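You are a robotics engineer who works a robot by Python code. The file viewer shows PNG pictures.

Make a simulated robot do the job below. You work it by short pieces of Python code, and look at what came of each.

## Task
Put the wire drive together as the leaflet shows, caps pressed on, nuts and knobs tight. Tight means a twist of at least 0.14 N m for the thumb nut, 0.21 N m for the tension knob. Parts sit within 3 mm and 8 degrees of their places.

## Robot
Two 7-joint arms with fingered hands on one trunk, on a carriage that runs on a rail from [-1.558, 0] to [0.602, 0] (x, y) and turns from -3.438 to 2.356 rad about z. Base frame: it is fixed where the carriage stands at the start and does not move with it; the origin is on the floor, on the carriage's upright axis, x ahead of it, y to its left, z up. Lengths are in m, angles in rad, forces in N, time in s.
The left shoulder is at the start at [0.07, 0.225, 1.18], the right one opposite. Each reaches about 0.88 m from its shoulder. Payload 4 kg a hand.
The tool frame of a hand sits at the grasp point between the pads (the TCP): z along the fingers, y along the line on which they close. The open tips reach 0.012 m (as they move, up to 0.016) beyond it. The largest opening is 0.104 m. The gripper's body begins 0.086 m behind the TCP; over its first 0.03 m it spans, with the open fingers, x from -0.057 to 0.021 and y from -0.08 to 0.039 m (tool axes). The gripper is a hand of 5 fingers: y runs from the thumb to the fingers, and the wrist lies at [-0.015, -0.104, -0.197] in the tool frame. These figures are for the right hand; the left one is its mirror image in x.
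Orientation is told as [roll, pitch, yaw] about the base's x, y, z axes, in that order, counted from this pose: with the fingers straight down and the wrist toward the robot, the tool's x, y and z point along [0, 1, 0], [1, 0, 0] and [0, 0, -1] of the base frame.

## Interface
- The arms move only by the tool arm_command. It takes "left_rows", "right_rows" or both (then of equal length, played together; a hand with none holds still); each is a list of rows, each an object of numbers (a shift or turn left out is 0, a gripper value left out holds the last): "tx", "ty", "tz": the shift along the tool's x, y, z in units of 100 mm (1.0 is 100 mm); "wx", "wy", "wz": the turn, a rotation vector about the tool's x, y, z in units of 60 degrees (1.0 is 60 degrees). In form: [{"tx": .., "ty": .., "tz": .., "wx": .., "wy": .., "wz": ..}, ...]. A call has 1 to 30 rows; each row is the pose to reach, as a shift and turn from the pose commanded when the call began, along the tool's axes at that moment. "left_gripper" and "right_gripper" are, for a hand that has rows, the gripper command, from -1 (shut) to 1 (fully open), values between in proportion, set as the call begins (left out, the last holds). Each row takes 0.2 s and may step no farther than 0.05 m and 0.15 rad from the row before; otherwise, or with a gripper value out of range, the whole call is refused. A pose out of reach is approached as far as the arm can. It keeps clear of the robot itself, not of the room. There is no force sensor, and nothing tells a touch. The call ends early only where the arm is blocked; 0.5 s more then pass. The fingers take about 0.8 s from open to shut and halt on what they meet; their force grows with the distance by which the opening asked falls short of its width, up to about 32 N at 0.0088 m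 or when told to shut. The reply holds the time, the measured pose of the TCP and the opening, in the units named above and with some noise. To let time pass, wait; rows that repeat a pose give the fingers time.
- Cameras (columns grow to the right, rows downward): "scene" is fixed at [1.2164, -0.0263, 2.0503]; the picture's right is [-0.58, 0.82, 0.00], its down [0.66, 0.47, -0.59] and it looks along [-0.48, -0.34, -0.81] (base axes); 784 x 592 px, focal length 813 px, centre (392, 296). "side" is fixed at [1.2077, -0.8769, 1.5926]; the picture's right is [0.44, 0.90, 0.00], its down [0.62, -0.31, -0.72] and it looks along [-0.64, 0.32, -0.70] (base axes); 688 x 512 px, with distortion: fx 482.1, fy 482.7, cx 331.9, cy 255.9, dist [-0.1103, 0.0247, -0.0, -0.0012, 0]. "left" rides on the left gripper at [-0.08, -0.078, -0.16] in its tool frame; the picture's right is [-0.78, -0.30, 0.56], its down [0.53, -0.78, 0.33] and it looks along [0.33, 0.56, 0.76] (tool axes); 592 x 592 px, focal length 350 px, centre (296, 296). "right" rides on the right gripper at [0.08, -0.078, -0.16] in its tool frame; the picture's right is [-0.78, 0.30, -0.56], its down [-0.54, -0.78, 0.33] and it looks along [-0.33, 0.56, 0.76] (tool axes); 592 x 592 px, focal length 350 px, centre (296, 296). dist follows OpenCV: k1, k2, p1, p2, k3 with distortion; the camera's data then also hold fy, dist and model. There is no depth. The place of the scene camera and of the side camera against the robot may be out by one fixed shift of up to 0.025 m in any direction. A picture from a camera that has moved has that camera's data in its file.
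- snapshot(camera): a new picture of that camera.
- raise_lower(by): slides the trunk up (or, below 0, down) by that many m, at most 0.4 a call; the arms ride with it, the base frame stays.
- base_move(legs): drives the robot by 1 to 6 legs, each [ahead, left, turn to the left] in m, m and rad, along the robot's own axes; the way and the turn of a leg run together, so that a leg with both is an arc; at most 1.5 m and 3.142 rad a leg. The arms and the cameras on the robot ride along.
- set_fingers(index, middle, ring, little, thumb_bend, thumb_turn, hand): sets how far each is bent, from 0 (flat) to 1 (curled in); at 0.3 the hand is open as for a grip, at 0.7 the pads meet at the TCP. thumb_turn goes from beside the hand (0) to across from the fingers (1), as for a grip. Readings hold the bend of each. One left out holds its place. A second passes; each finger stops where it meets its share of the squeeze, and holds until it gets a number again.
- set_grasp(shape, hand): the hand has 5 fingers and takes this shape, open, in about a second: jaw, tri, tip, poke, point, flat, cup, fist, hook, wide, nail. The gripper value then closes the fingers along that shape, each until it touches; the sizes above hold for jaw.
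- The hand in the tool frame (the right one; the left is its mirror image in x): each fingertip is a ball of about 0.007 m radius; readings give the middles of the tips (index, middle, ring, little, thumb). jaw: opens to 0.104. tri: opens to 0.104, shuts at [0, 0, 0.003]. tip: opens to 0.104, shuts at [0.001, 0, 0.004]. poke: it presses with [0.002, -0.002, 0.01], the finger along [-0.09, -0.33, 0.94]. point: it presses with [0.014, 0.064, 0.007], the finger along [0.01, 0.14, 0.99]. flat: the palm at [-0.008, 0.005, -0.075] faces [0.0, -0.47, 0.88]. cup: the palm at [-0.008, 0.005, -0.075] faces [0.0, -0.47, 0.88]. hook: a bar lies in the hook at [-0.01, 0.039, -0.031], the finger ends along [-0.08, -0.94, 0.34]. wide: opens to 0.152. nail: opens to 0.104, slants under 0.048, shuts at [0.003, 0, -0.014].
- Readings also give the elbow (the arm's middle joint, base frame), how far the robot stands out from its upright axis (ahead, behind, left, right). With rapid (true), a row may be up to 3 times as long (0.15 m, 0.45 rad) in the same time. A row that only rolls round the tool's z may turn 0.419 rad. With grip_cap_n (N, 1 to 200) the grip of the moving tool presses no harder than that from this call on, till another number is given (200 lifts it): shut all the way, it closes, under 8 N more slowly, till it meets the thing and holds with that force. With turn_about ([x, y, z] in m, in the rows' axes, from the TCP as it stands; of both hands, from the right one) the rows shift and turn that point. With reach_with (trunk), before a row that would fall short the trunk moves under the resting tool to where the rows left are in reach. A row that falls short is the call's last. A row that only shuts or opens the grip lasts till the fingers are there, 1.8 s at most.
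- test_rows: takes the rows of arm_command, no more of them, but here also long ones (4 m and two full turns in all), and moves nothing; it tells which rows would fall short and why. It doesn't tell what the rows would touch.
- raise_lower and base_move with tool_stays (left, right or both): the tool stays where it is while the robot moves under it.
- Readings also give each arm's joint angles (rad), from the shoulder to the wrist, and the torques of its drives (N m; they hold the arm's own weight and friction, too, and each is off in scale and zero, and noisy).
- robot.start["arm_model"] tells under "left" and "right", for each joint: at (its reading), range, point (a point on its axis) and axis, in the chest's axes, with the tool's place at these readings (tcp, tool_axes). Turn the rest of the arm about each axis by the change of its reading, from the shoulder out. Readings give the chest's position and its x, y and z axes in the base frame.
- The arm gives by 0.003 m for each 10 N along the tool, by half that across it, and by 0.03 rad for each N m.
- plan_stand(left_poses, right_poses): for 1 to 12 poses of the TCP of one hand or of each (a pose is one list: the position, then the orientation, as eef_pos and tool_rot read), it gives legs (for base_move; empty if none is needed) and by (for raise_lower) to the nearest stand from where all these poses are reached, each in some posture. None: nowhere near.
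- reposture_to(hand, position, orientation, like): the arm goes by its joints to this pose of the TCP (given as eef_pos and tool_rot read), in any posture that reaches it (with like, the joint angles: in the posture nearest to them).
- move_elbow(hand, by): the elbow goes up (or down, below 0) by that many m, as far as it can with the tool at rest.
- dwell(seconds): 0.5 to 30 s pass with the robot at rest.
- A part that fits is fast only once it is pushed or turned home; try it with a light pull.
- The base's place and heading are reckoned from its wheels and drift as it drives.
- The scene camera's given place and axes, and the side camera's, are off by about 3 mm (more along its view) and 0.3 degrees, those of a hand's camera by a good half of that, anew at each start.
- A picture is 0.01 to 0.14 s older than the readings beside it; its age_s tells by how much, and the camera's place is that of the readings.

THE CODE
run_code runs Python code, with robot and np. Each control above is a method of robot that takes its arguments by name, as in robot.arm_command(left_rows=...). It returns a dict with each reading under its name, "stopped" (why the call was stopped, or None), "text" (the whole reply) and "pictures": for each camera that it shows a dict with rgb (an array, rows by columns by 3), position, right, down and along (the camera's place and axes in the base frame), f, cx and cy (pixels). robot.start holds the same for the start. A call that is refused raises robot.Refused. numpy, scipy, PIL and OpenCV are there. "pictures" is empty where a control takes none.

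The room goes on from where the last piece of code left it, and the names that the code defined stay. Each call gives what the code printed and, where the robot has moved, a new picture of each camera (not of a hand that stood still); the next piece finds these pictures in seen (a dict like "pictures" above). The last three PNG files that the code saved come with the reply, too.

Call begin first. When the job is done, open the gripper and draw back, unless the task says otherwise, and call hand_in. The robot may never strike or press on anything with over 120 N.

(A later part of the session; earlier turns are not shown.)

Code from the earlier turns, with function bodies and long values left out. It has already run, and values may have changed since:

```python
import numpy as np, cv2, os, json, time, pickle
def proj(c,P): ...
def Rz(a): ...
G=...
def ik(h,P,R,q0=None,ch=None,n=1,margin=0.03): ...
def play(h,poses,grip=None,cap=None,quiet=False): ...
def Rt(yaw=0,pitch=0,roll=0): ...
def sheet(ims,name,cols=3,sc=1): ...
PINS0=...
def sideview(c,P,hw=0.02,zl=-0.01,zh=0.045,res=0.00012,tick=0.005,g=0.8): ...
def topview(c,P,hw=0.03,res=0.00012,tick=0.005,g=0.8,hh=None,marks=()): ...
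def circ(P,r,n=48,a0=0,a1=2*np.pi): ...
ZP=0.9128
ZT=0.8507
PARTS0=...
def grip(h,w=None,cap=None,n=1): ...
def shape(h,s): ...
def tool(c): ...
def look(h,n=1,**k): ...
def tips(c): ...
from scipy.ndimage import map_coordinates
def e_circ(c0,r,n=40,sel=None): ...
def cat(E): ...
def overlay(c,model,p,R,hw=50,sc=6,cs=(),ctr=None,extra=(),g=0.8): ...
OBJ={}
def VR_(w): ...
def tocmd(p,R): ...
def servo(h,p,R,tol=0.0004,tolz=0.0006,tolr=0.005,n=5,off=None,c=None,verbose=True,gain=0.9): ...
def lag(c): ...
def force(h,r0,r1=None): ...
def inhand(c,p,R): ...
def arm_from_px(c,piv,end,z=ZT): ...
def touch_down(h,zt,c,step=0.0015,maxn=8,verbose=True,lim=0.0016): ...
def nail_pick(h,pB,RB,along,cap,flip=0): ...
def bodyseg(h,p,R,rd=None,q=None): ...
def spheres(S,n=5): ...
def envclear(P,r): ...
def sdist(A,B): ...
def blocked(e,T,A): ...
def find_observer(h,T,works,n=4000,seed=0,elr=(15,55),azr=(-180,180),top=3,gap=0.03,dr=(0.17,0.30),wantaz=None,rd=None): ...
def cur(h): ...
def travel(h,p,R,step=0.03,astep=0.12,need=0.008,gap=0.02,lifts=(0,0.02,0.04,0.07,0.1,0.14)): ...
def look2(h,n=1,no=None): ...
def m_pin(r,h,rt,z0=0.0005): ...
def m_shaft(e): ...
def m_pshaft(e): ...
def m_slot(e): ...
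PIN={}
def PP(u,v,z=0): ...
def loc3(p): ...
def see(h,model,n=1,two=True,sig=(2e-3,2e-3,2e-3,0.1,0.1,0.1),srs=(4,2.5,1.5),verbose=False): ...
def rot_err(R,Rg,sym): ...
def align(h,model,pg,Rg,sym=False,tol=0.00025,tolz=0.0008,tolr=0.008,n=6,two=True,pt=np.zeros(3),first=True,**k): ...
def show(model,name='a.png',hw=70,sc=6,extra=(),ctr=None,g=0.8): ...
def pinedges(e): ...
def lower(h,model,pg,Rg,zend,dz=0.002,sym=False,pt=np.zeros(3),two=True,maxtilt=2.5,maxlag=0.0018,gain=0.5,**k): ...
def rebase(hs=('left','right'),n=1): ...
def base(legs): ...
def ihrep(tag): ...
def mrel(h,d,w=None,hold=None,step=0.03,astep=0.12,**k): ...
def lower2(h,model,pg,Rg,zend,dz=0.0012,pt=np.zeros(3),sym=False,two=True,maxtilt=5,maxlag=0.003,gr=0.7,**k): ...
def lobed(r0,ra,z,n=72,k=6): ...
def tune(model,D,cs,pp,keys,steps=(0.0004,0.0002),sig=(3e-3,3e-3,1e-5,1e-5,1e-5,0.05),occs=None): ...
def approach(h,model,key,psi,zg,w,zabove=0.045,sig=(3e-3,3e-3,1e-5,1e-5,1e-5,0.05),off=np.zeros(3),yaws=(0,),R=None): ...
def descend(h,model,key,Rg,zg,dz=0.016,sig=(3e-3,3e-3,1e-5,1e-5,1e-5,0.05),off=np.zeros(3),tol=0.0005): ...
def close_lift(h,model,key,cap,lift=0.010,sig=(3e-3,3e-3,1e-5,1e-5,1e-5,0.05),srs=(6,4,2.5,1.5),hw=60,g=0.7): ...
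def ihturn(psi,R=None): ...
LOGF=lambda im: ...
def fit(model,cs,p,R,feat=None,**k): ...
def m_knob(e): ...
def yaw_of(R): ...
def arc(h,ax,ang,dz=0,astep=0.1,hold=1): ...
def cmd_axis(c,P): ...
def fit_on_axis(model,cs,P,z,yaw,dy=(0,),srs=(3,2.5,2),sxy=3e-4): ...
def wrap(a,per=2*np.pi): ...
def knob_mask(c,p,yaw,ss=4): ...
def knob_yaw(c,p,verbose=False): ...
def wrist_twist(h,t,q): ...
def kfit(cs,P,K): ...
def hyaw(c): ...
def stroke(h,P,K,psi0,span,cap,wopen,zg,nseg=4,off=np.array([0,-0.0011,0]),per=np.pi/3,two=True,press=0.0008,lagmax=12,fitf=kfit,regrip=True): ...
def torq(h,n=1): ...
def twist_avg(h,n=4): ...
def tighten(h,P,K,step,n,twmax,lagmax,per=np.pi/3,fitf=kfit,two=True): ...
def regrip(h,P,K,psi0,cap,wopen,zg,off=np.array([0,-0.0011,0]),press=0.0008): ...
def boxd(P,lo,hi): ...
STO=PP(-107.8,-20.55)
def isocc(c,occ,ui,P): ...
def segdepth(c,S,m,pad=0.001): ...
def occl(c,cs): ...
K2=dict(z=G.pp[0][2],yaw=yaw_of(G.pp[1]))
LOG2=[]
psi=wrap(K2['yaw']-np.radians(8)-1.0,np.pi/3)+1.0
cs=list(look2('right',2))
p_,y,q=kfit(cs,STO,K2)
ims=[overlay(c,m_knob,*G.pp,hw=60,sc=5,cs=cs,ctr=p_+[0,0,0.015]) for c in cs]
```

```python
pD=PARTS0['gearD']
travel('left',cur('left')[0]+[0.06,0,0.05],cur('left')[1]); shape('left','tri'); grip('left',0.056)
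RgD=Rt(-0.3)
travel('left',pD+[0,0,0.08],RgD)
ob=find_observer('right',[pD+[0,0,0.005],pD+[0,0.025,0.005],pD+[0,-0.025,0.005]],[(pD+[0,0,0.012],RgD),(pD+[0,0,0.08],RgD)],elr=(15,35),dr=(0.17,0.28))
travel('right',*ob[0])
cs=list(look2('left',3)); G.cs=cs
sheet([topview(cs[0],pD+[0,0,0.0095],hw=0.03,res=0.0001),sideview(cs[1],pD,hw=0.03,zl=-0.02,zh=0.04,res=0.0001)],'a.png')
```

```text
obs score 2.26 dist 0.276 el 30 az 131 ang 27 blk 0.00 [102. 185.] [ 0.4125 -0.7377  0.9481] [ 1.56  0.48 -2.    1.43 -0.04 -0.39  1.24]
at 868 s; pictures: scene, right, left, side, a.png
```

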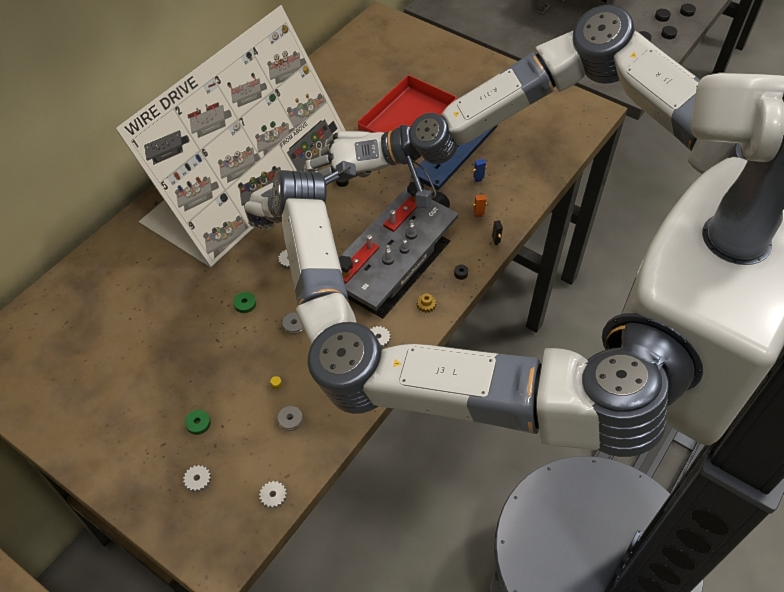

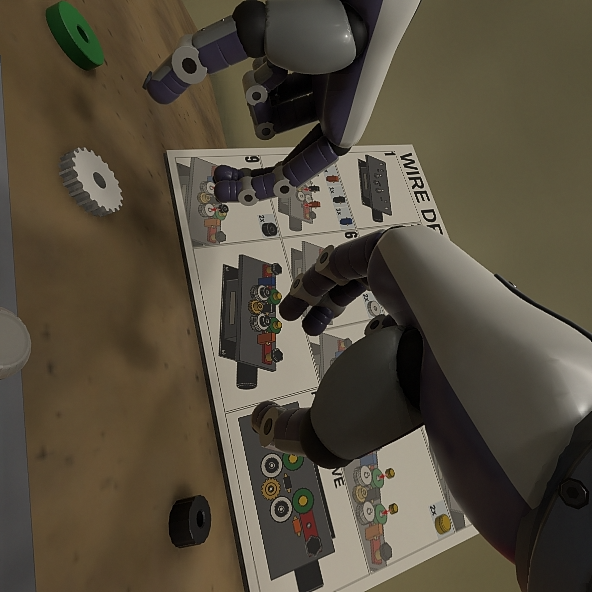

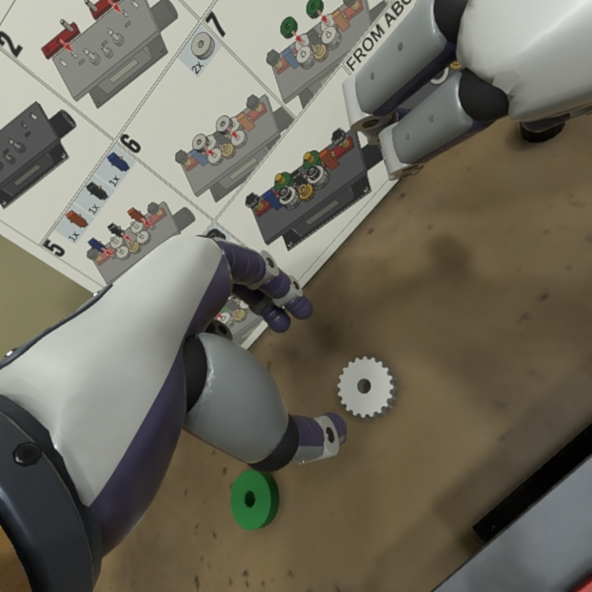

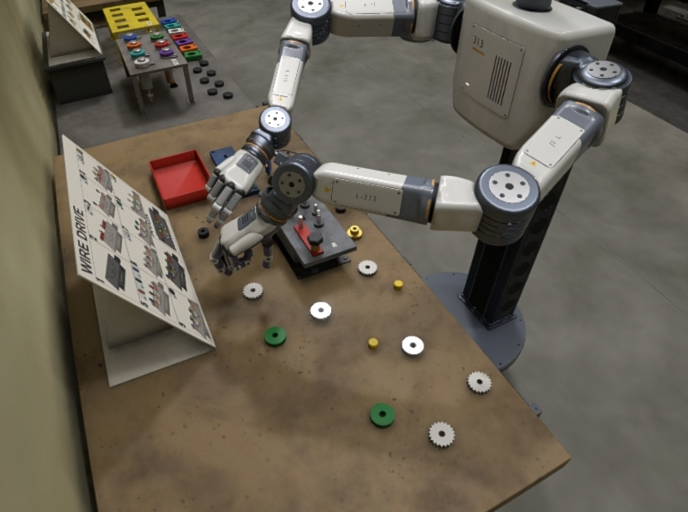

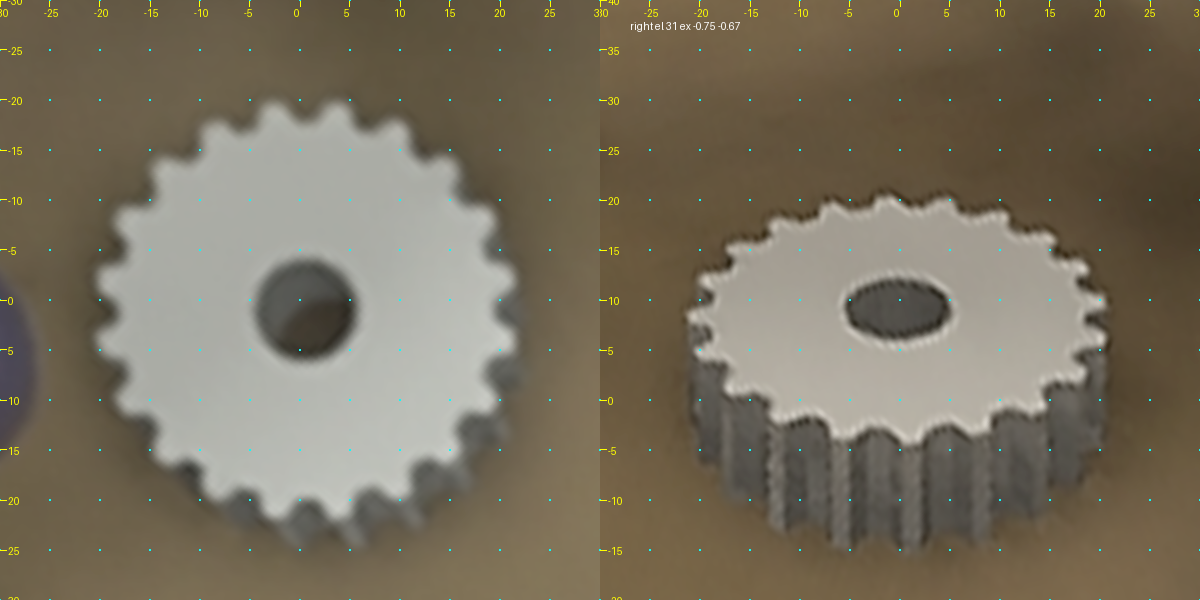

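```python
src='''
GD=dict(rt=0.021,rr=0.0187,h=0.010,rb=0.0053,n=20,wt=0.0008,wr=0.0019)
def teeth(D,z,sel=None):
    n=D['n']; P=[];T=[];U=[]
    for k in range(n):
        a=2*np.pi*k/n; u=np.array([np.cos(a),np.sin(a),0]); t=np.array([-np.sin(a),np.cos(a),0])
        P.append(u*D['rt']);T.append(t);U.append(u)
        for s in(-1,1):
            A=u*D['rt']+s*t*D['wt']; B=u*np.sqrt(D['rr']**2-D['wr']**2)+s*t*D['wr']; P.append((A+B)/2); d=(A-B)/np.linalg.norm(A-B); T.append(d); U.append(u)
        a+=np.pi/n; u=np.array([np.cos(a),np.sin(a),0]); P.append(u*D['rr']);T.append(np.array([-np.sin(a),np.cos(a),0]));U.append(u)
    return np.array(P)+[0,0,z],np.array(T),np.array(U)
def m_gear(e):
    P,T,U=teeth(GD,GD['h']); return cat([(P,T),e_circ((0,0,GD['h']),GD['rb'],24)])
def tooth_phase(c,p,R,D,cs=(),sign=1):
    "turn of the teeth about the part's own axis, relative to R"
    a=np.arange(360)*np.pi/180; oc=occl(c,cs); z=0; tot=0
    g=np.log(c['rgb'].astype(np.float32)+12)@np.array(D.get('w',[1/3,1/3,1/3]),np.float32)
    for r in (D['rr']+0.0008,D['rr']+0.0013,D['rr']+0.0018):
        P=p+np.c_[r*np.cos(a),r*np.sin(a),0*a+D['h']]@R.T; uv=proj(c,P); ok=~isocc(c,oc,np.clip(np.round(uv).astype(int),0,591),P)
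        v=map_coordinates(g,[uv[:,1],uv[:,0]],order=1); k=int(round(360/D['n']))
        from scipy.ndimage import uniform_filter1d
        v=v-uniform_filter1d(v,k,mode='wrap'); ok=uniform_filter1d(ok*1.0,k,mode='wrap')>0.99
        z+=(v*ok*np.exp(1j*D['n']*a)).sum(); tot+=ok.sum()
    return np.angle(z*sign)/D['n'],abs(z)/max(tot,1)
def gear_fit(cs,p,R,sig,D=GD,model=None,srs=(2.5,2,1.5),verbose=True,coarse=True):
    model=model or m_gear
    if coarse:
        mc=lambda e:cat([e_circ((0,0,D.get('hb',D['h'])),D['rb'],32),e_circ((0,0,D['h']),(D['rt']+D['rr'])/2,60)])
        p,R=fit(mc,cs,p,R,sig=tuple(sig[:5])+(1e-5,),srs=(5,3),verbose=False)
    y,q=tooth_phase(cs[0],p,R,D,cs); R=R@Rz(y)
    pp=fit(model,cs,p,R,sig=sig,srs=srs,verbose=verbose); G.cs=cs; G.pp=pp; return pp
'''
open('lib24.py','w').write(src); exec(src)
SXY=(3e-3,3e-3,1e-5,1e-5,1e-5,0.05)
pp=gear_fit(cs,pD,np.eye(3),SXY)
try:
    r=tune(m_gear,GD,cs,pp,['rt','rr','h','rb','wt','wr'],steps=(0.0003,0.00015)); print(r,GD)
except Exception as e: print(e)
pp=gear_fit(cs,pp[0],pp[1],SXY,coarse=False)
show(m_gear,hw=45,sc=8)
```

```text
fit p [ 0.555  -0.7279  0.8507] rv deg [-0.   -0.   -8.75] n/med [(104, 0.35), (104, 0.13)]
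{'rt': 21.0, 'rr': 19.0, 'h': 10.0, 'rb': 5.15, 'n': 20000, 'wt': 1.1, 'wr': 1.9} 0.098
None {'rt': 0.021, 'rr': 0.019000000000000003, 'h': 0.01, 'rb': 0.00515, 'n': 20, 'wt': 0.0011, 'wr': 0.0019000000000000002}
fit p [ 0.555  -0.7279  0.8507] rv deg [-0.   -0.   -8.71] n/med [(104, 0.09), (104, 0.1)]
at 868 s; pictures: a.png
```

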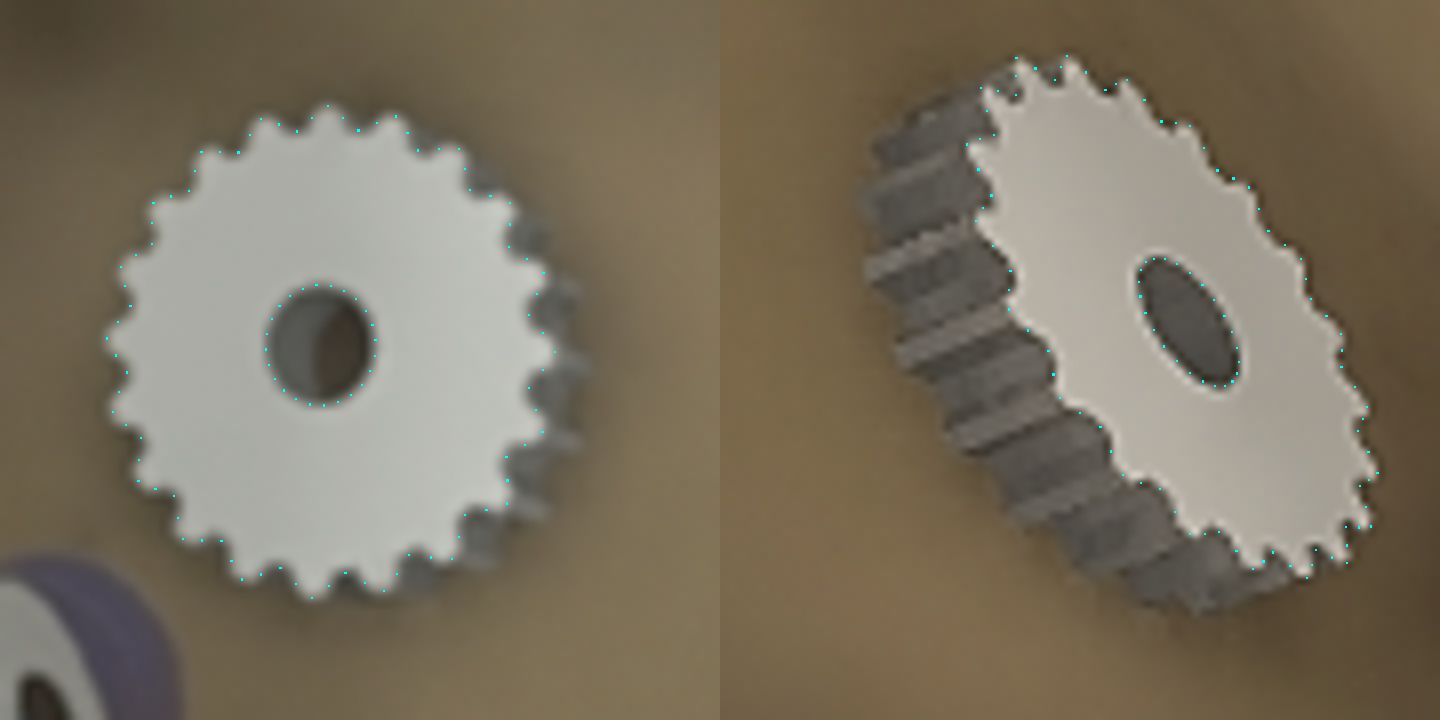

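```python
OBJ['gearD']=pp; pD=pp[0]
print(G.last['left_fingertips'],[(s,(Rt(0,s)@[0,-0.028,0.003])[2]-(Rt(0,s)@[0,0.028,0.003])[2]) for s in(0.02,-0.02)])
sp=0.02 if (Rt(0,0.02)@[0,-0.028,0])[2]<0 else -0.02
grip('left',0.050); print(G.last['left_fingertips'])
RgD=Rt(-0.3,sp); offg=np.array([0,-0.0003,0])
pt,_=tool(cs[0]); mrel('left',pD+[0,0,0.03]-pt,step=0.012)
c=servo('left',pD+[0,0,0.03],RgD,tol=0.0008,tolz=0.002,tolr=0.01,n=2,off=offg)
r0=G.last; pt,_=tool(c); mrel('left',pD+[0,0,0.0135]-pt,step=0.005)
c=servo('left',pD+[0,0,0.0128],RgD,tol=0.0005,tolz=0.0004,tolr=0.008,n=4,off=offg); print(force('left',r0).round(1))
cs=list(look2('left',2)); pp=gear_fit(cs,*OBJ['gearD'],SXY,coarse=False); print((tips(cs[0])-pD)[[0,1,4]]*1000)
show(m_gear,hw=75,sc=5)
```

```text
[[-0.0082, 0.0331, 0.004], [0.0092, 0.0354, 0.0043], [0.026, -0.0075, -0.0555], [0.0357, -0.0082, -0.0621], [0.0005, -0.0358, 0.0034]] [(0.02, np.float64(-0.0011199253348266524)), (-0.02, np.float64(0.0011199253348266524))]
[[-0.0078, 0.0315, 0.0039], [0.0086, 0.0314, 0.004], [0.0246, -0.007, -0.0558], [0.0357, -0.0082, -0.0621], [0.0005, -0.0317, 0.0028]]
servo left it 1 err mm [-0.53 -0.12  0.63] mrad [ 9.3 -1.9  1.1]
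servo left it 4 err mm [-0.08  0.74 -0.01] mrad [ 3.  -5.2  1.4]
[-0.  -0.6 -1.2]
fit p [ 0.555  -0.7279  0.8507] rv deg [ 0.    0.   -8.78] n/med [(89, 0.17), (104, 0.12)]
[[-16.9342 -27.4279   9.2939]
 [ -1.2299 -32.1561   9.2608]
 [  9.3564  32.1897   9.5819]]
at 875 s; pictures: scene, left, side, a.png
```

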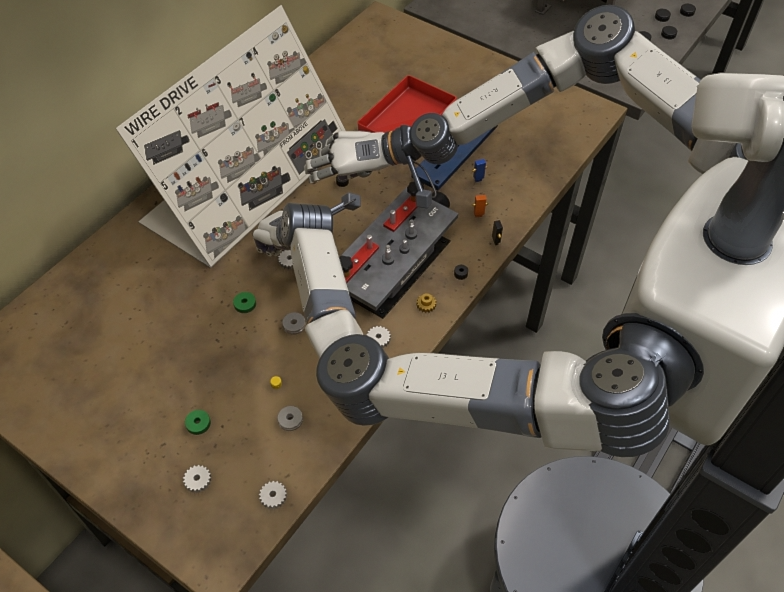

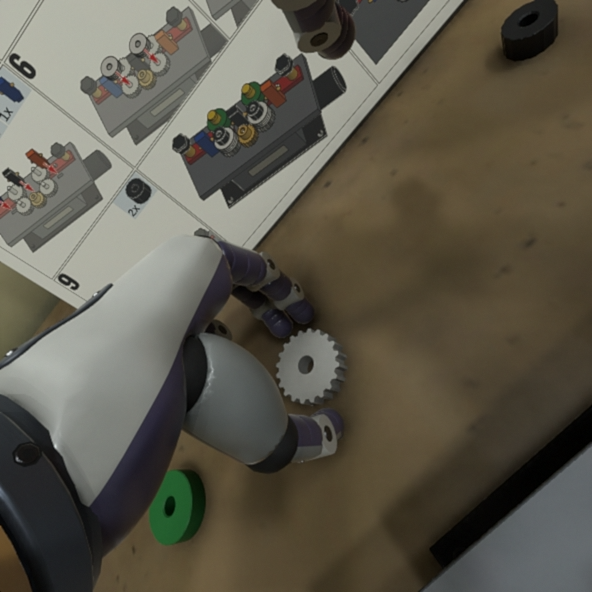

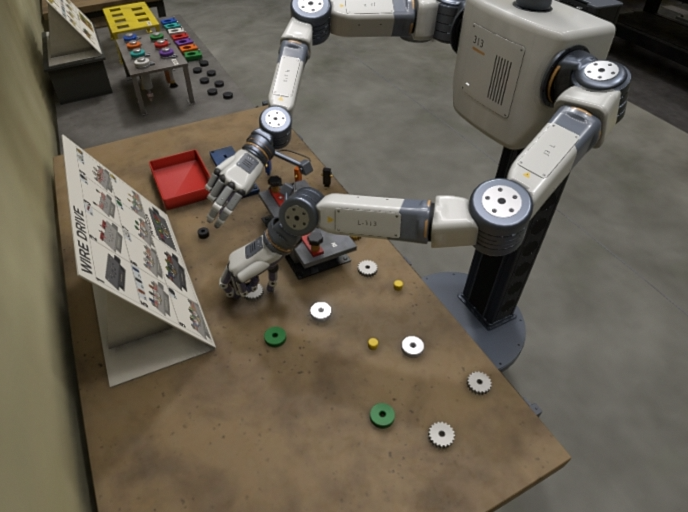

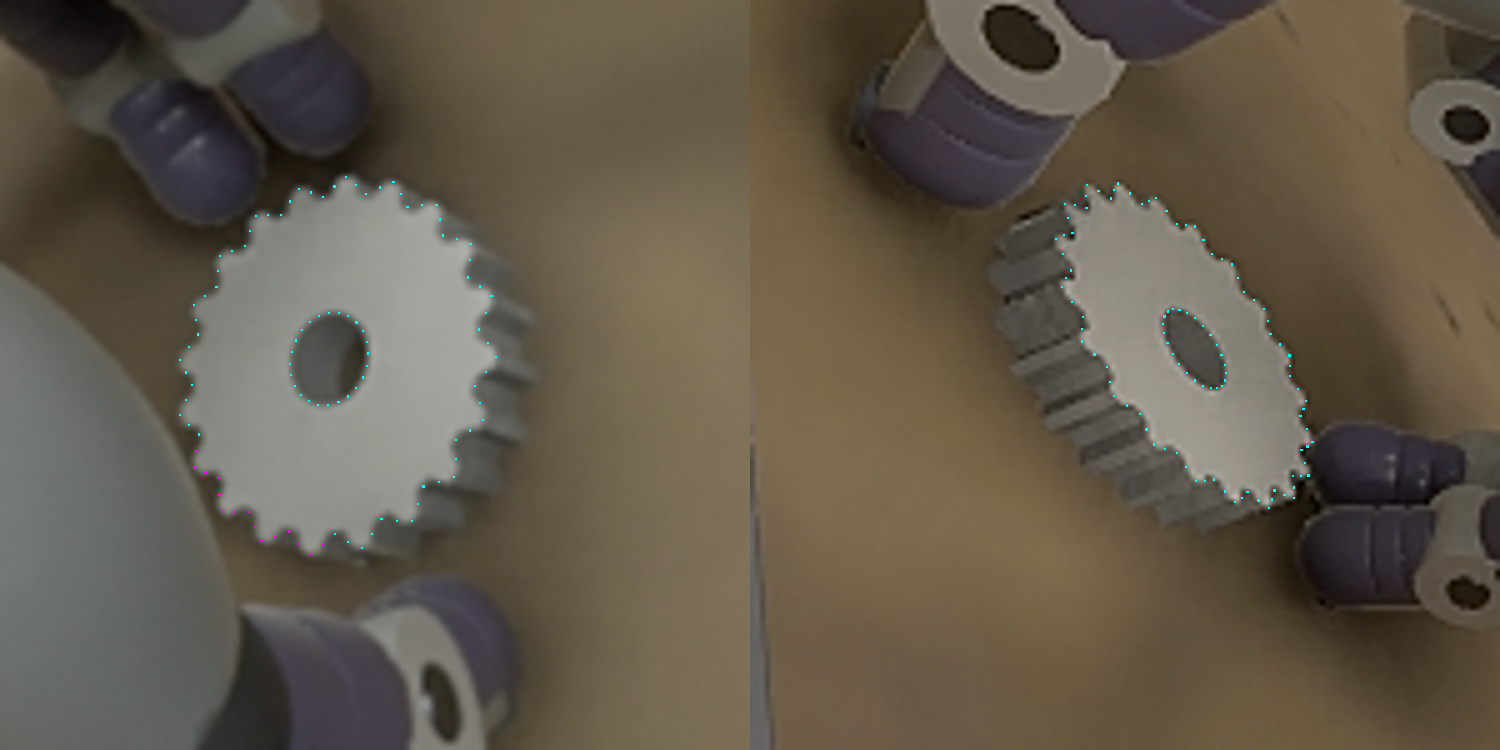

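```python
for i in range(3):
    mrel('left',[0,0,-0.0006]); c=look('left'); print(((tips(c)-pD)[[0,1,4],2]*1000).round(2),round((tool(c)[0][2]-ZT)*1000,2),lag(c),force('left',r0).round(1))
grip('left',None,cap=6); play('left',[G.cmd['left']]*3)
cs=list(look2('left',2)); pp=gear_fit(cs,*OBJ['gearD'],(3e-3,3e-3,1e-3,0.03,0.03,0.2)); G.IH=inhand(cs[0],*pp); print(G.last['left_gripper_width'],((tips(cs[0])-pp[0])[[0,1,4]]*1000).round(1))
ims=[overlay(c,m_gear,*pp,hw=60,sc=5,cs=cs) for c in cs]
mrel('left',[0,0,0.008],step=0.003)
pp=see('left',m_gear,n=2,srs=(2.5,2,1.5),verbose=True); print(G.last['left_gripper_width'],(((tips(G.cs[0])-pp[0])@pp[1])[[0,1,4]]*1000).round(1))
ims+=[overlay(c,m_gear,*pp,hw=60,sc=5,cs=G.cs) for c in G.cs]; sheet(ims,'a.png',cols=2)
```

```text
[8.67 8.65 7.98] 12.11 (array([ 0.4907, -1.7329,  2.918 ]), array([-1.61  , -3.1799,  7.0432])) [ 1.   1.6 -0.6]
[9.25 9.22 9.05] 12.72 (array([ 0.4942, -1.8112,  4.1311]), array([-0.2036, -3.0601,  6.4494])) [ 0.4 -0.2 -2.7]
[9.29 9.25 9.16] 12.79 (array([ 0.6957, -1.9846,  4.8047]), array([ 0.9254, -3.3088,  6.7719])) [-0.1 -1.4 -3.5]
fit p [ 0.5545 -0.7254  0.8506] rv deg [  1.68  -0.08 -13.45] n/med [(30, 0.78), (36, 0.71)]
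0.028 [[-12.6 -14.8   8.3]
 [  4.6 -20.9   8.1]
 [ 10.4  27.8   9.4]]
fit p [ 0.5542 -0.7249  0.8572] rv deg [  6.82  -1.77 -15.27] n/med [(25, 0.7), (37, 0.44)]
0.0275 [[ -7.6 -17.8  10.1]
 [  9.2 -19.6  10.4]
 [  2.4  28.5   5.8]]
at 880 s; pictures: scene, left, side, a.png
```

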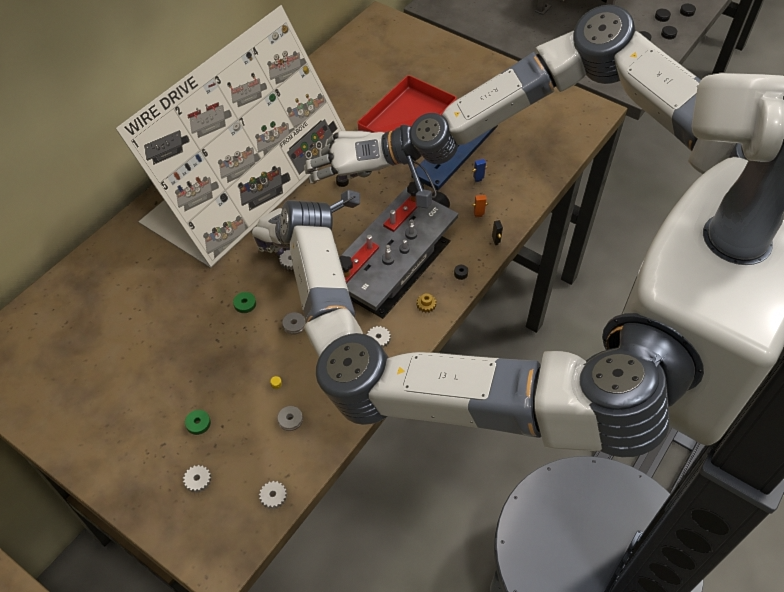

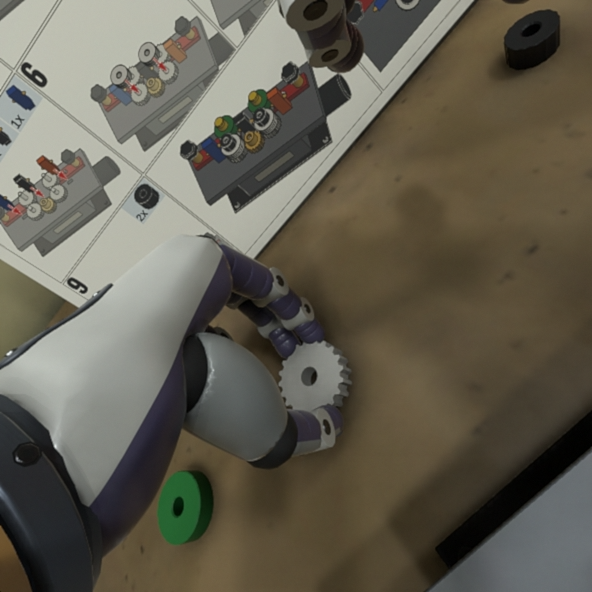

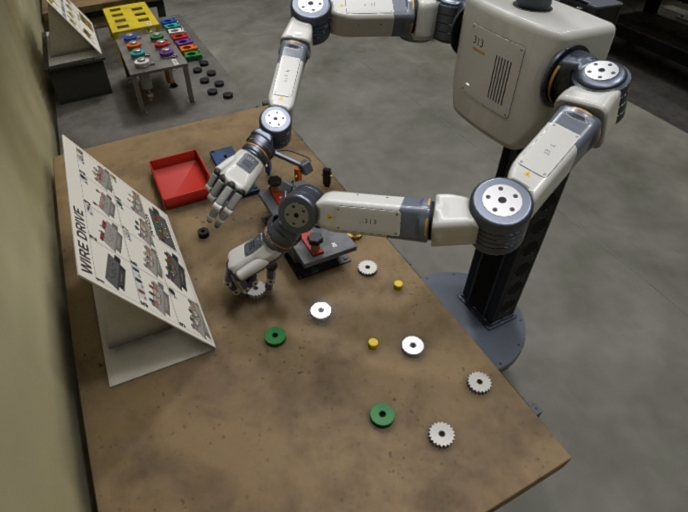

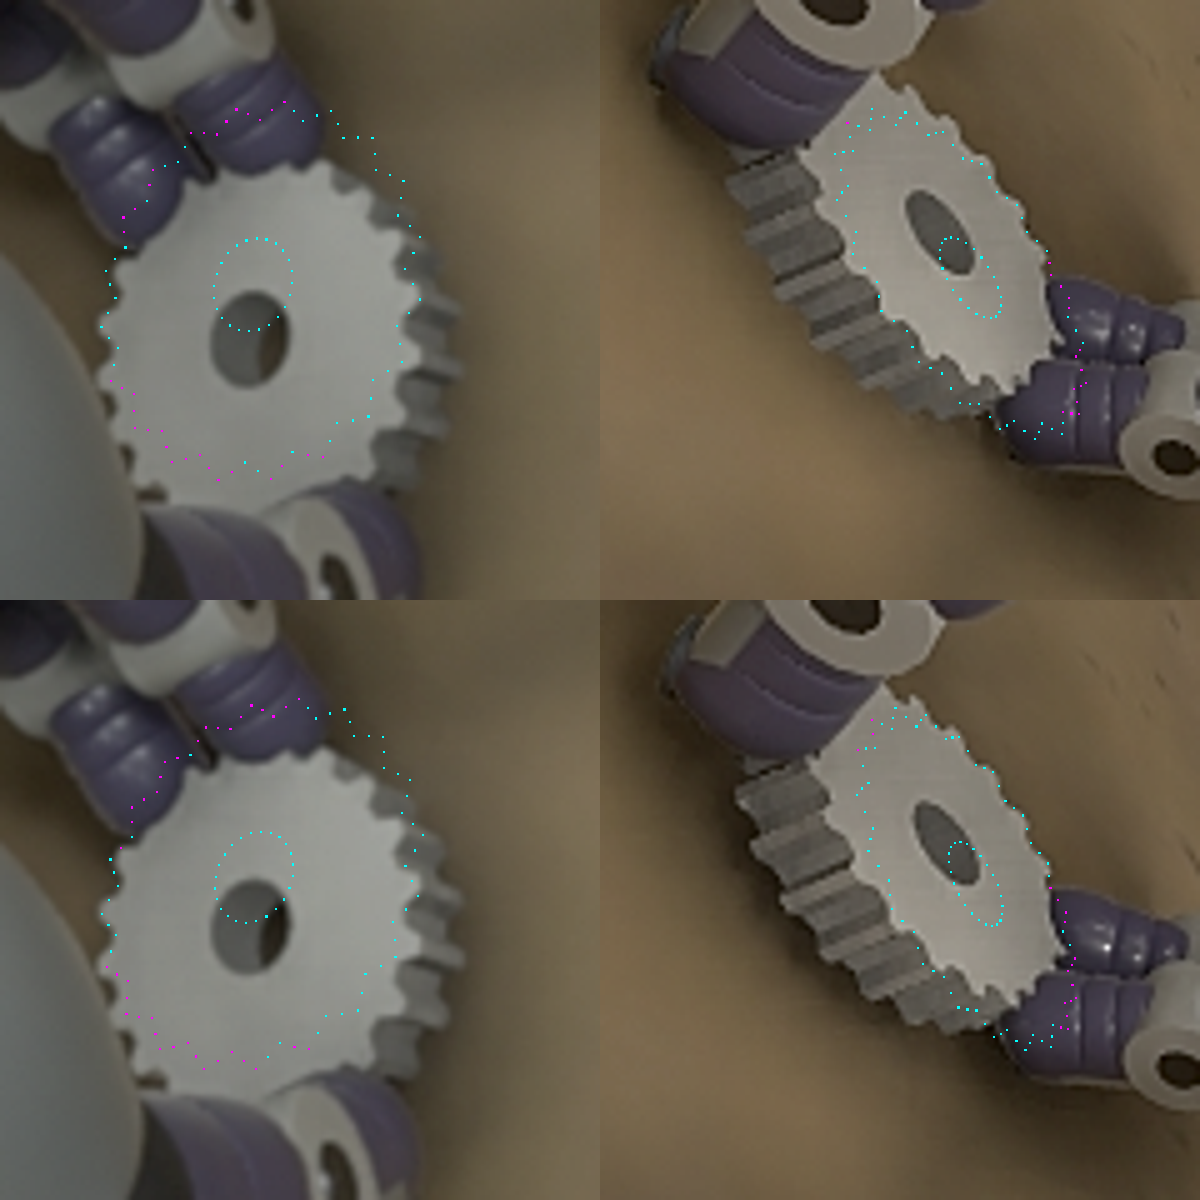

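```python
src='''
def bore_find(c,p,R,D,span=0.014,sign=1):
    "centre of the dark bore in the top face, by a ring contrast scan in the part's plane"
    g=np.log(cv2.GaussianBlur(c['rgb'].astype(np.float32).mean(2),(0,0),0.7)+12); a=np.arange(24)*np.pi/12; u=np.c_[np.cos(a),np.sin(a),0*a]
    s=np.arange(-span,span+1e-6,0.0005); X,Y=np.meshgrid(s,s); C=np.c_[X.ravel(),Y.ravel(),0*X.ravel()+D.get('hb',D['h'])]
    def ring(r):
        uv=proj(c,p+(C[:,None]+r*u).reshape(-1,3)@R.T); return map_coordinates(g,[uv[:,1],uv[:,0]],order=1).reshape(len(C),24)
    d=sign*(ring(D['rb']+0.0011)-ring(D['rb']-0.0011)); sc=np.percentile(d,20,axis=1)+0.3*d.mean(1); i=sc.argmax()
    return p+R@np.r_[C[i,:2],0],sc[i]
'''
open('lib25.py','w').write(src); exec(src)
cs=G.cs; p0=np.r_[pD[:2],ZT+0.007]
for c in cs: print(bore_find(c,p0,np.eye(3),GD))
p1,_=bore_find(cs[0],p0,np.eye(3),GD)
pp=gear_fit(cs,p1,np.eye(3),(3e-3,3e-3,3e-3,0.1,0.1,0.2)); G.IH=inhand(cs[0],*pp); print(G.IH[0]*1000,(((tips(G.cs[0])-pp[0])@pp[1])[[0,1,4]]*1000).round(1), (pp[0][2]-ZT)*1000)
show(m_gear,hw=60,sc=6)
```

```text
(array([ 0.557 , -0.7214,  0.8577]), np.float32(0.76770365))
(array([ 0.556 , -0.7209,  0.8577]), np.float32(0.76422274))
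fit p [ 0.5575 -0.7223  0.8566] rv deg [0.07 0.09 4.61] n/med [(69, 0.17), (79, 0.12)]
[ 0.676  -6.808  12.6396] [[-17.3 -17.4   8.3]
 [ -2.2 -24.8   8.9]
 [  7.9  22.9   9.8]] 5.886447802432526
at 880 s; pictures: a.png
```

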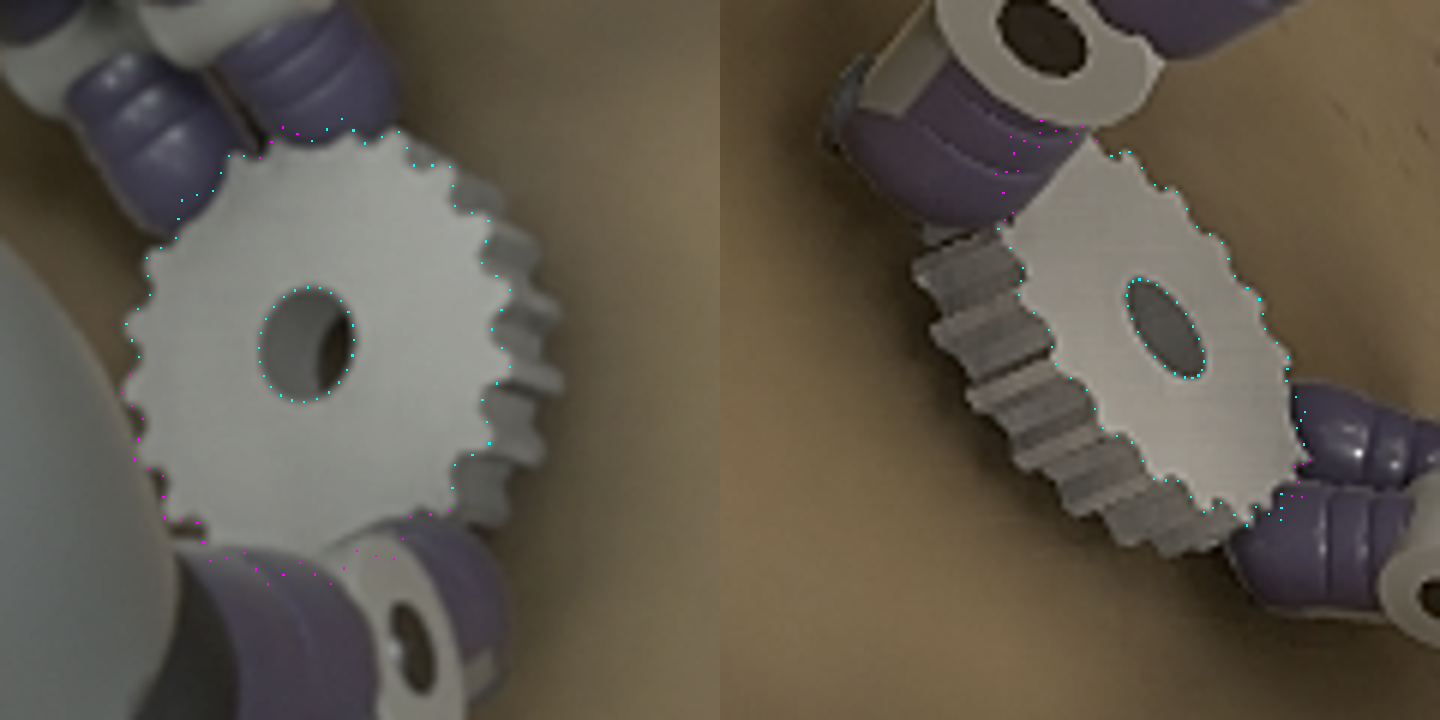

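```python
src='''
SHI=PP(35.9,20.1); SHO=PP(-35.9,20.1); PSH=PP(0.1,30.2); API=PP(36.0,-20.35); APO=PP(-35.9,-20.45)
OBS={}   # things on the plate: ('c',u,v,r,z0,z1) or ('b',u0,v0,z0,u1,v1,z1), mm
for s,n in((1,'I'),(-1,'O')):
    OBS['boss'+n]=('c',35.9*s,20.1,11,0,7); OBS['shaft'+n]=('c',35.9*s,20.1,5,0,38.5); OBS['apin'+n]=('c',36*s,-20.4,5,0,37.8)
    OBS['arm'+n]=('b',min(24*s,119.5*s),-32.4,0,max(24*s,119.5*s),-8.4,7.5); OBS['piv'+n]=('c',75.8*s,-20.4,4,0,12); OBS['knob'+n]=('c',107.8*s,-20.5,15.5,28,40.5); OBS['kn2'+n]=('c',107.8*s,-20.5,9,0,30)
OBS['pboss']=('c',0.1,30.2,9,0,7); OBS['pshaft']=('c',0.1,30.2,4,0,25.5); OBS['plate']=('b',-130,-54.5,-10,130,61.5,0)
def obsd(o,P):
    if o[0]=='b': return np.linalg.norm(np.maximum(np.maximum(np.array(o[1:4])-P,P-np.array(o[4:7])),0),axis=1)
    return np.hypot(np.maximum(np.hypot(P[:,0]-o[1],P[:,1]-o[2])-o[3],0),np.maximum(np.maximum(o[4]-P[:,2],P[:,2]-o[5]),0))
def fclear(h,p,R,opn=0.004,skip=(),rd=None,n=3):
    rd=dict(rd or G.last); out={}
    F0=np.array(rd[h+'_fingertips'])
    for o_ in (0,opn):
        F=F0.copy(); F[0,1]+=o_; F[4,1]-=o_
        if rd[h+'_shape']=='tri': F[1,1]+=o_
        rd[h+'_fingertips']=F; P,r=spheres(bodyseg(h,p,R,rd=rd),7); P=(P-PP(0,0))*1000
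        for k,o in OBS.items():
            if k not in skip: out[k]=min(out.get(k,99),(obsd(o,P)-r*1000).min())
    return [(k,round(float(v),1)) for k,v in sorted(out.items(),key=lambda x:x[1])[:n]]
def upright(psi,IH=None):
    IH=IH or G.IH; R=Rt(psi); z=R@IH[1][:,2]; a=np.cross(z,[0,0,1.]); s=np.linalg.norm(a)
    return VR_(a/max(s,1e-9)*np.arctan2(s,z[2]))@R
def hpose(P,z,psi,IH=None):
    IH=IH or G.IH; R=upright(psi,IH); return np.array([P[0],P[1],ZP+z/1000])-R@IH[0],R
'''
open('lib26.py','w').write(src); exec(src)
mrel('left',[0,0,0.02],step=0.008); pp=see('left',m_gear,n=2,srs=(2.5,2,1.5),verbose=True); print(G.IH[0]*1000,(((tips(G.cs[0])-pp[0])@pp[1])[[0,1,4]]*1000).round(1))
for nm,P in(('SHO',SHO),('SHI',SHI)):
    for psi in np.radians([-70,-60,-50,-40,-30,30,40,50,60]):
        p,R=hpose(P,8,psi); e,q=ik('left',*tocmd(p,R))[0]; print(nm,round(np.degrees(psi)),round(e,4),q.round(2),fclear('left',p,R))
```

```text
fit p [ 0.5582 -0.7227  0.8763] rv deg [0.13 0.11 4.27] n/med [(66, 0.16), (77, 0.09)]
[ 0.6673 -6.6689 12.7682] [[-17.1 -17.4   8.4]
 [ -2.  -24.7   9. ]
 [  7.8  23.1   9.9]]
SHO -70 0.0 [ 1.24  0.38 -1.34  1.57  1.32 -1.01 -0.11] [('pshaft', -5.7), ('pboss', 2.4), ('armO', 7.8)]
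SHO -60 0.0 [ 1.27  0.4  -1.39  1.63  1.18 -0.99  0.18] [('pshaft', -1.2), ('pboss', 3.1), ('armO', 5.0)]
SHO -50 0.0 [ 1.28  0.39 -1.41  1.68  1.03 -1.03  0.44] [('armO', 3.1), ('pshaft', 4.3), ('pboss', 5.3)]
SHO -40 0.0 [ 1.26  0.37 -1.41  1.71  0.89 -1.12  0.68] [('armO', 2.2), ('apinO', 5.2), ('bossO', 8.6)]
SHO -30 0.0 [ 1.25  0.35 -1.4   1.73  0.78 -1.23  0.88] [('apinO', -1.1), ('armO', 1.9), ('bossO', 8.6)]
SHO 30 0.0 [ 1.21  0.06 -1.37  1.54  0.55 -1.92  1.76] [('apinO', -3.5), ('armO', 1.2), ('bossO', 8.6)]
SHO 40 0.0 [ 1.27  0.01 -1.43  1.46  0.64 -1.98  1.94] [('armO', 1.4), ('apinO', 2.5), ('bossO', 8.6)]
SHO 50 0.0 [ 1.37 -0.03 -1.54  1.38  0.83 -1.98  2.16] [('armO', 2.3), ('bossO', 8.6), ('plate', 8.6)]
SHO 60 0.0 [ 1.44 -0.08 -1.63  1.28  1.   -1.98  2.33] [('armO', 5.1), ('pboss', 6.9), ('pshaft', 7.8)]
SHI -70 0.0 [ 1.21  0.56 -1.29  1.66  1.4  -1.02 -0.22] [('pshaft', -0.4), ('pboss', 2.4), ('bossI', 8.6)]
SHI -60 0.0 [ 1.24  0.58 -1.36  1.72  1.26 -0.98  0.06] [('pboss', 4.6), ('pshaft', 5.2), ('armI', 7.2)]
SHI -50 0.0 [ 1.25  0.58 -1.37  1.78  1.1  -1.01  0.33] [('armI', 4.1), ('pboss', 7.6), ('bossI', 8.6)]
SHI -40 0.0 [ 1.25  0.57 -1.39  1.82  0.95 -1.07  0.59] [('armI', 2.2), ('apinI', 5.4), ('bossI', 8.6)]
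SHI -30 0.0 [ 1.23  0.55 -1.38  1.85  0.83 -1.18  0.8 ] [('apinI', -0.9), ('armI', 1.9), ('bossI', 8.6)]
SHI 30 0.0001 [ 1.21  0.26 -1.37  1.72  0.58 -1.9   1.75] [('apinI', -3.7), ('armI', 1.2), ('bossI', 8.6)]
SHI 40 0.0001 [ 1.3   0.23 -1.47  1.65  0.71 -1.94  1.96] [('armI', 1.4), ('apinI', 2.4), ('pboss', 6.9)]
SHI 50 0.0 [ 1.36  0.18 -1.54  1.58  0.83 -1.98  2.15] [('pshaft', 1.7), ('armI', 2.1), ('pboss', 4.0)]
SHI 60 0.0 [ 1.44  0.14 -1.63  1.5   0.99 -1.98  2.33] [('pshaft', -3.5), ('pboss', 2.6), ('armI', 3.5)]
at 881 s; pictures: scene, left, side
```

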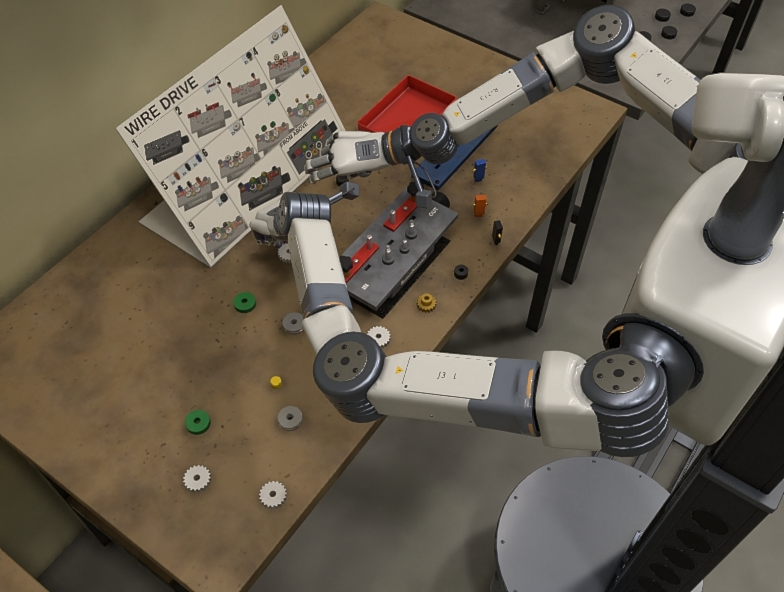

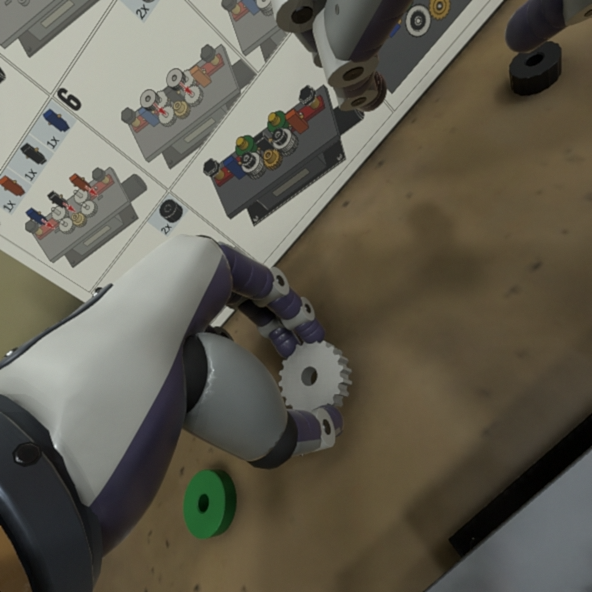

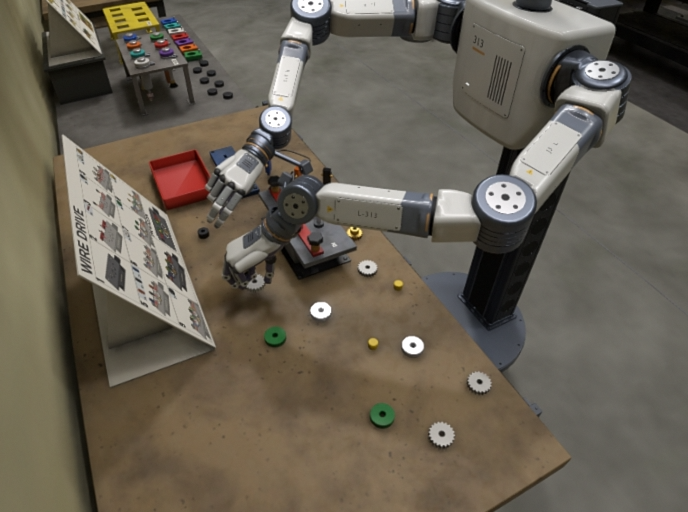

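```python
psi=np.radians(-47)
T=[SHO+[0,0,z] for z in(0.012,0.025,0.04,0.05)]
ob=find_observer('right',T,[hpose(SHO,41,psi),hpose(SHO,8,psi),hpose(SHO,70,psi)],elr=(20,42),dr=(0.16,0.26),wantaz=165)
mrel('left',[0,0,0.085],step=0.015)
travel('right',*ob[0])
travel('left',*hpose(SHO,62,psi),step=0.02,astep=0.08)
pp=see('left',m_gear,n=2,srs=(4,2.5,2,1.5),verbose=True); print(G.IH[0]*1000,(((tips(G.cs[0])-pp[0])@pp[1])[[0,1,4]]*1000).round(1))
print([c['n'] for c in G.cs])
for nm,P in(('shO',SHO),): q=fit(m_shaft,G.cs[1:],P,np.eye(3),sig=(1e-3,1e-3,1e-3,1e-5,1e-5,1e-5),srs=(3,2,1.5),occs=[occl(G.cs[1],G.cs)]); print(loc3(q[0]))
show(m_gear,hw=90,sc=4,ctr=SHO+[0,0,0.045],extra=[circ(SHO+[0,0,0.0385],0.0035,24),circ(SHO+[0,0,0.029],0.005,24),circ(SHO+[0,0,0.007],0.011,40)])
```

```text
obs score 1.12 dist 0.187 el 28 az 164 ang 57 blk 0.00 [ 73. 129.] [ 0.343  -0.6713  0.9793] [ 1.58  0.82 -1.92  1.55 -0.15  0.2   1.16]
obs score 1.24 dist 0.193 el 33 az 173 ang 59 blk 0.00 [79. 81.] [ 0.3484 -0.6888  0.9817] [ 1.73  0.69 -2.09  1.42 -0.18  0.34  1.2 ]
obs score 1.31 dist 0.208 el 32 az 176 ang 61 blk 0.00 [ 92. 187.] [ 0.3505 -0.6659  0.9565] [ 1.62  0.66 -2.05  1.24 -0.03  0.64  1.36]
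fit p [ 0.4157 -0.5516  0.9773] rv deg [ -0.53  -0.21 -25.01] n/med [(67, 0.27), (76, 0.13)]
[ 0.5308 -6.5322 12.6314] [[-17.1 -17.2   8.1]
 [ -2.  -24.7   8.7]
 [  8.2  23.1   9.8]]
[118, 81]
fit p [ 0.416  -0.5504  0.9127] rv deg [-0. -0.  0.] n/med [(53, 0.12)]
[-36.01  20.08  -0.08]
at 887 s; pictures: scene, right, left, side, a.png
```

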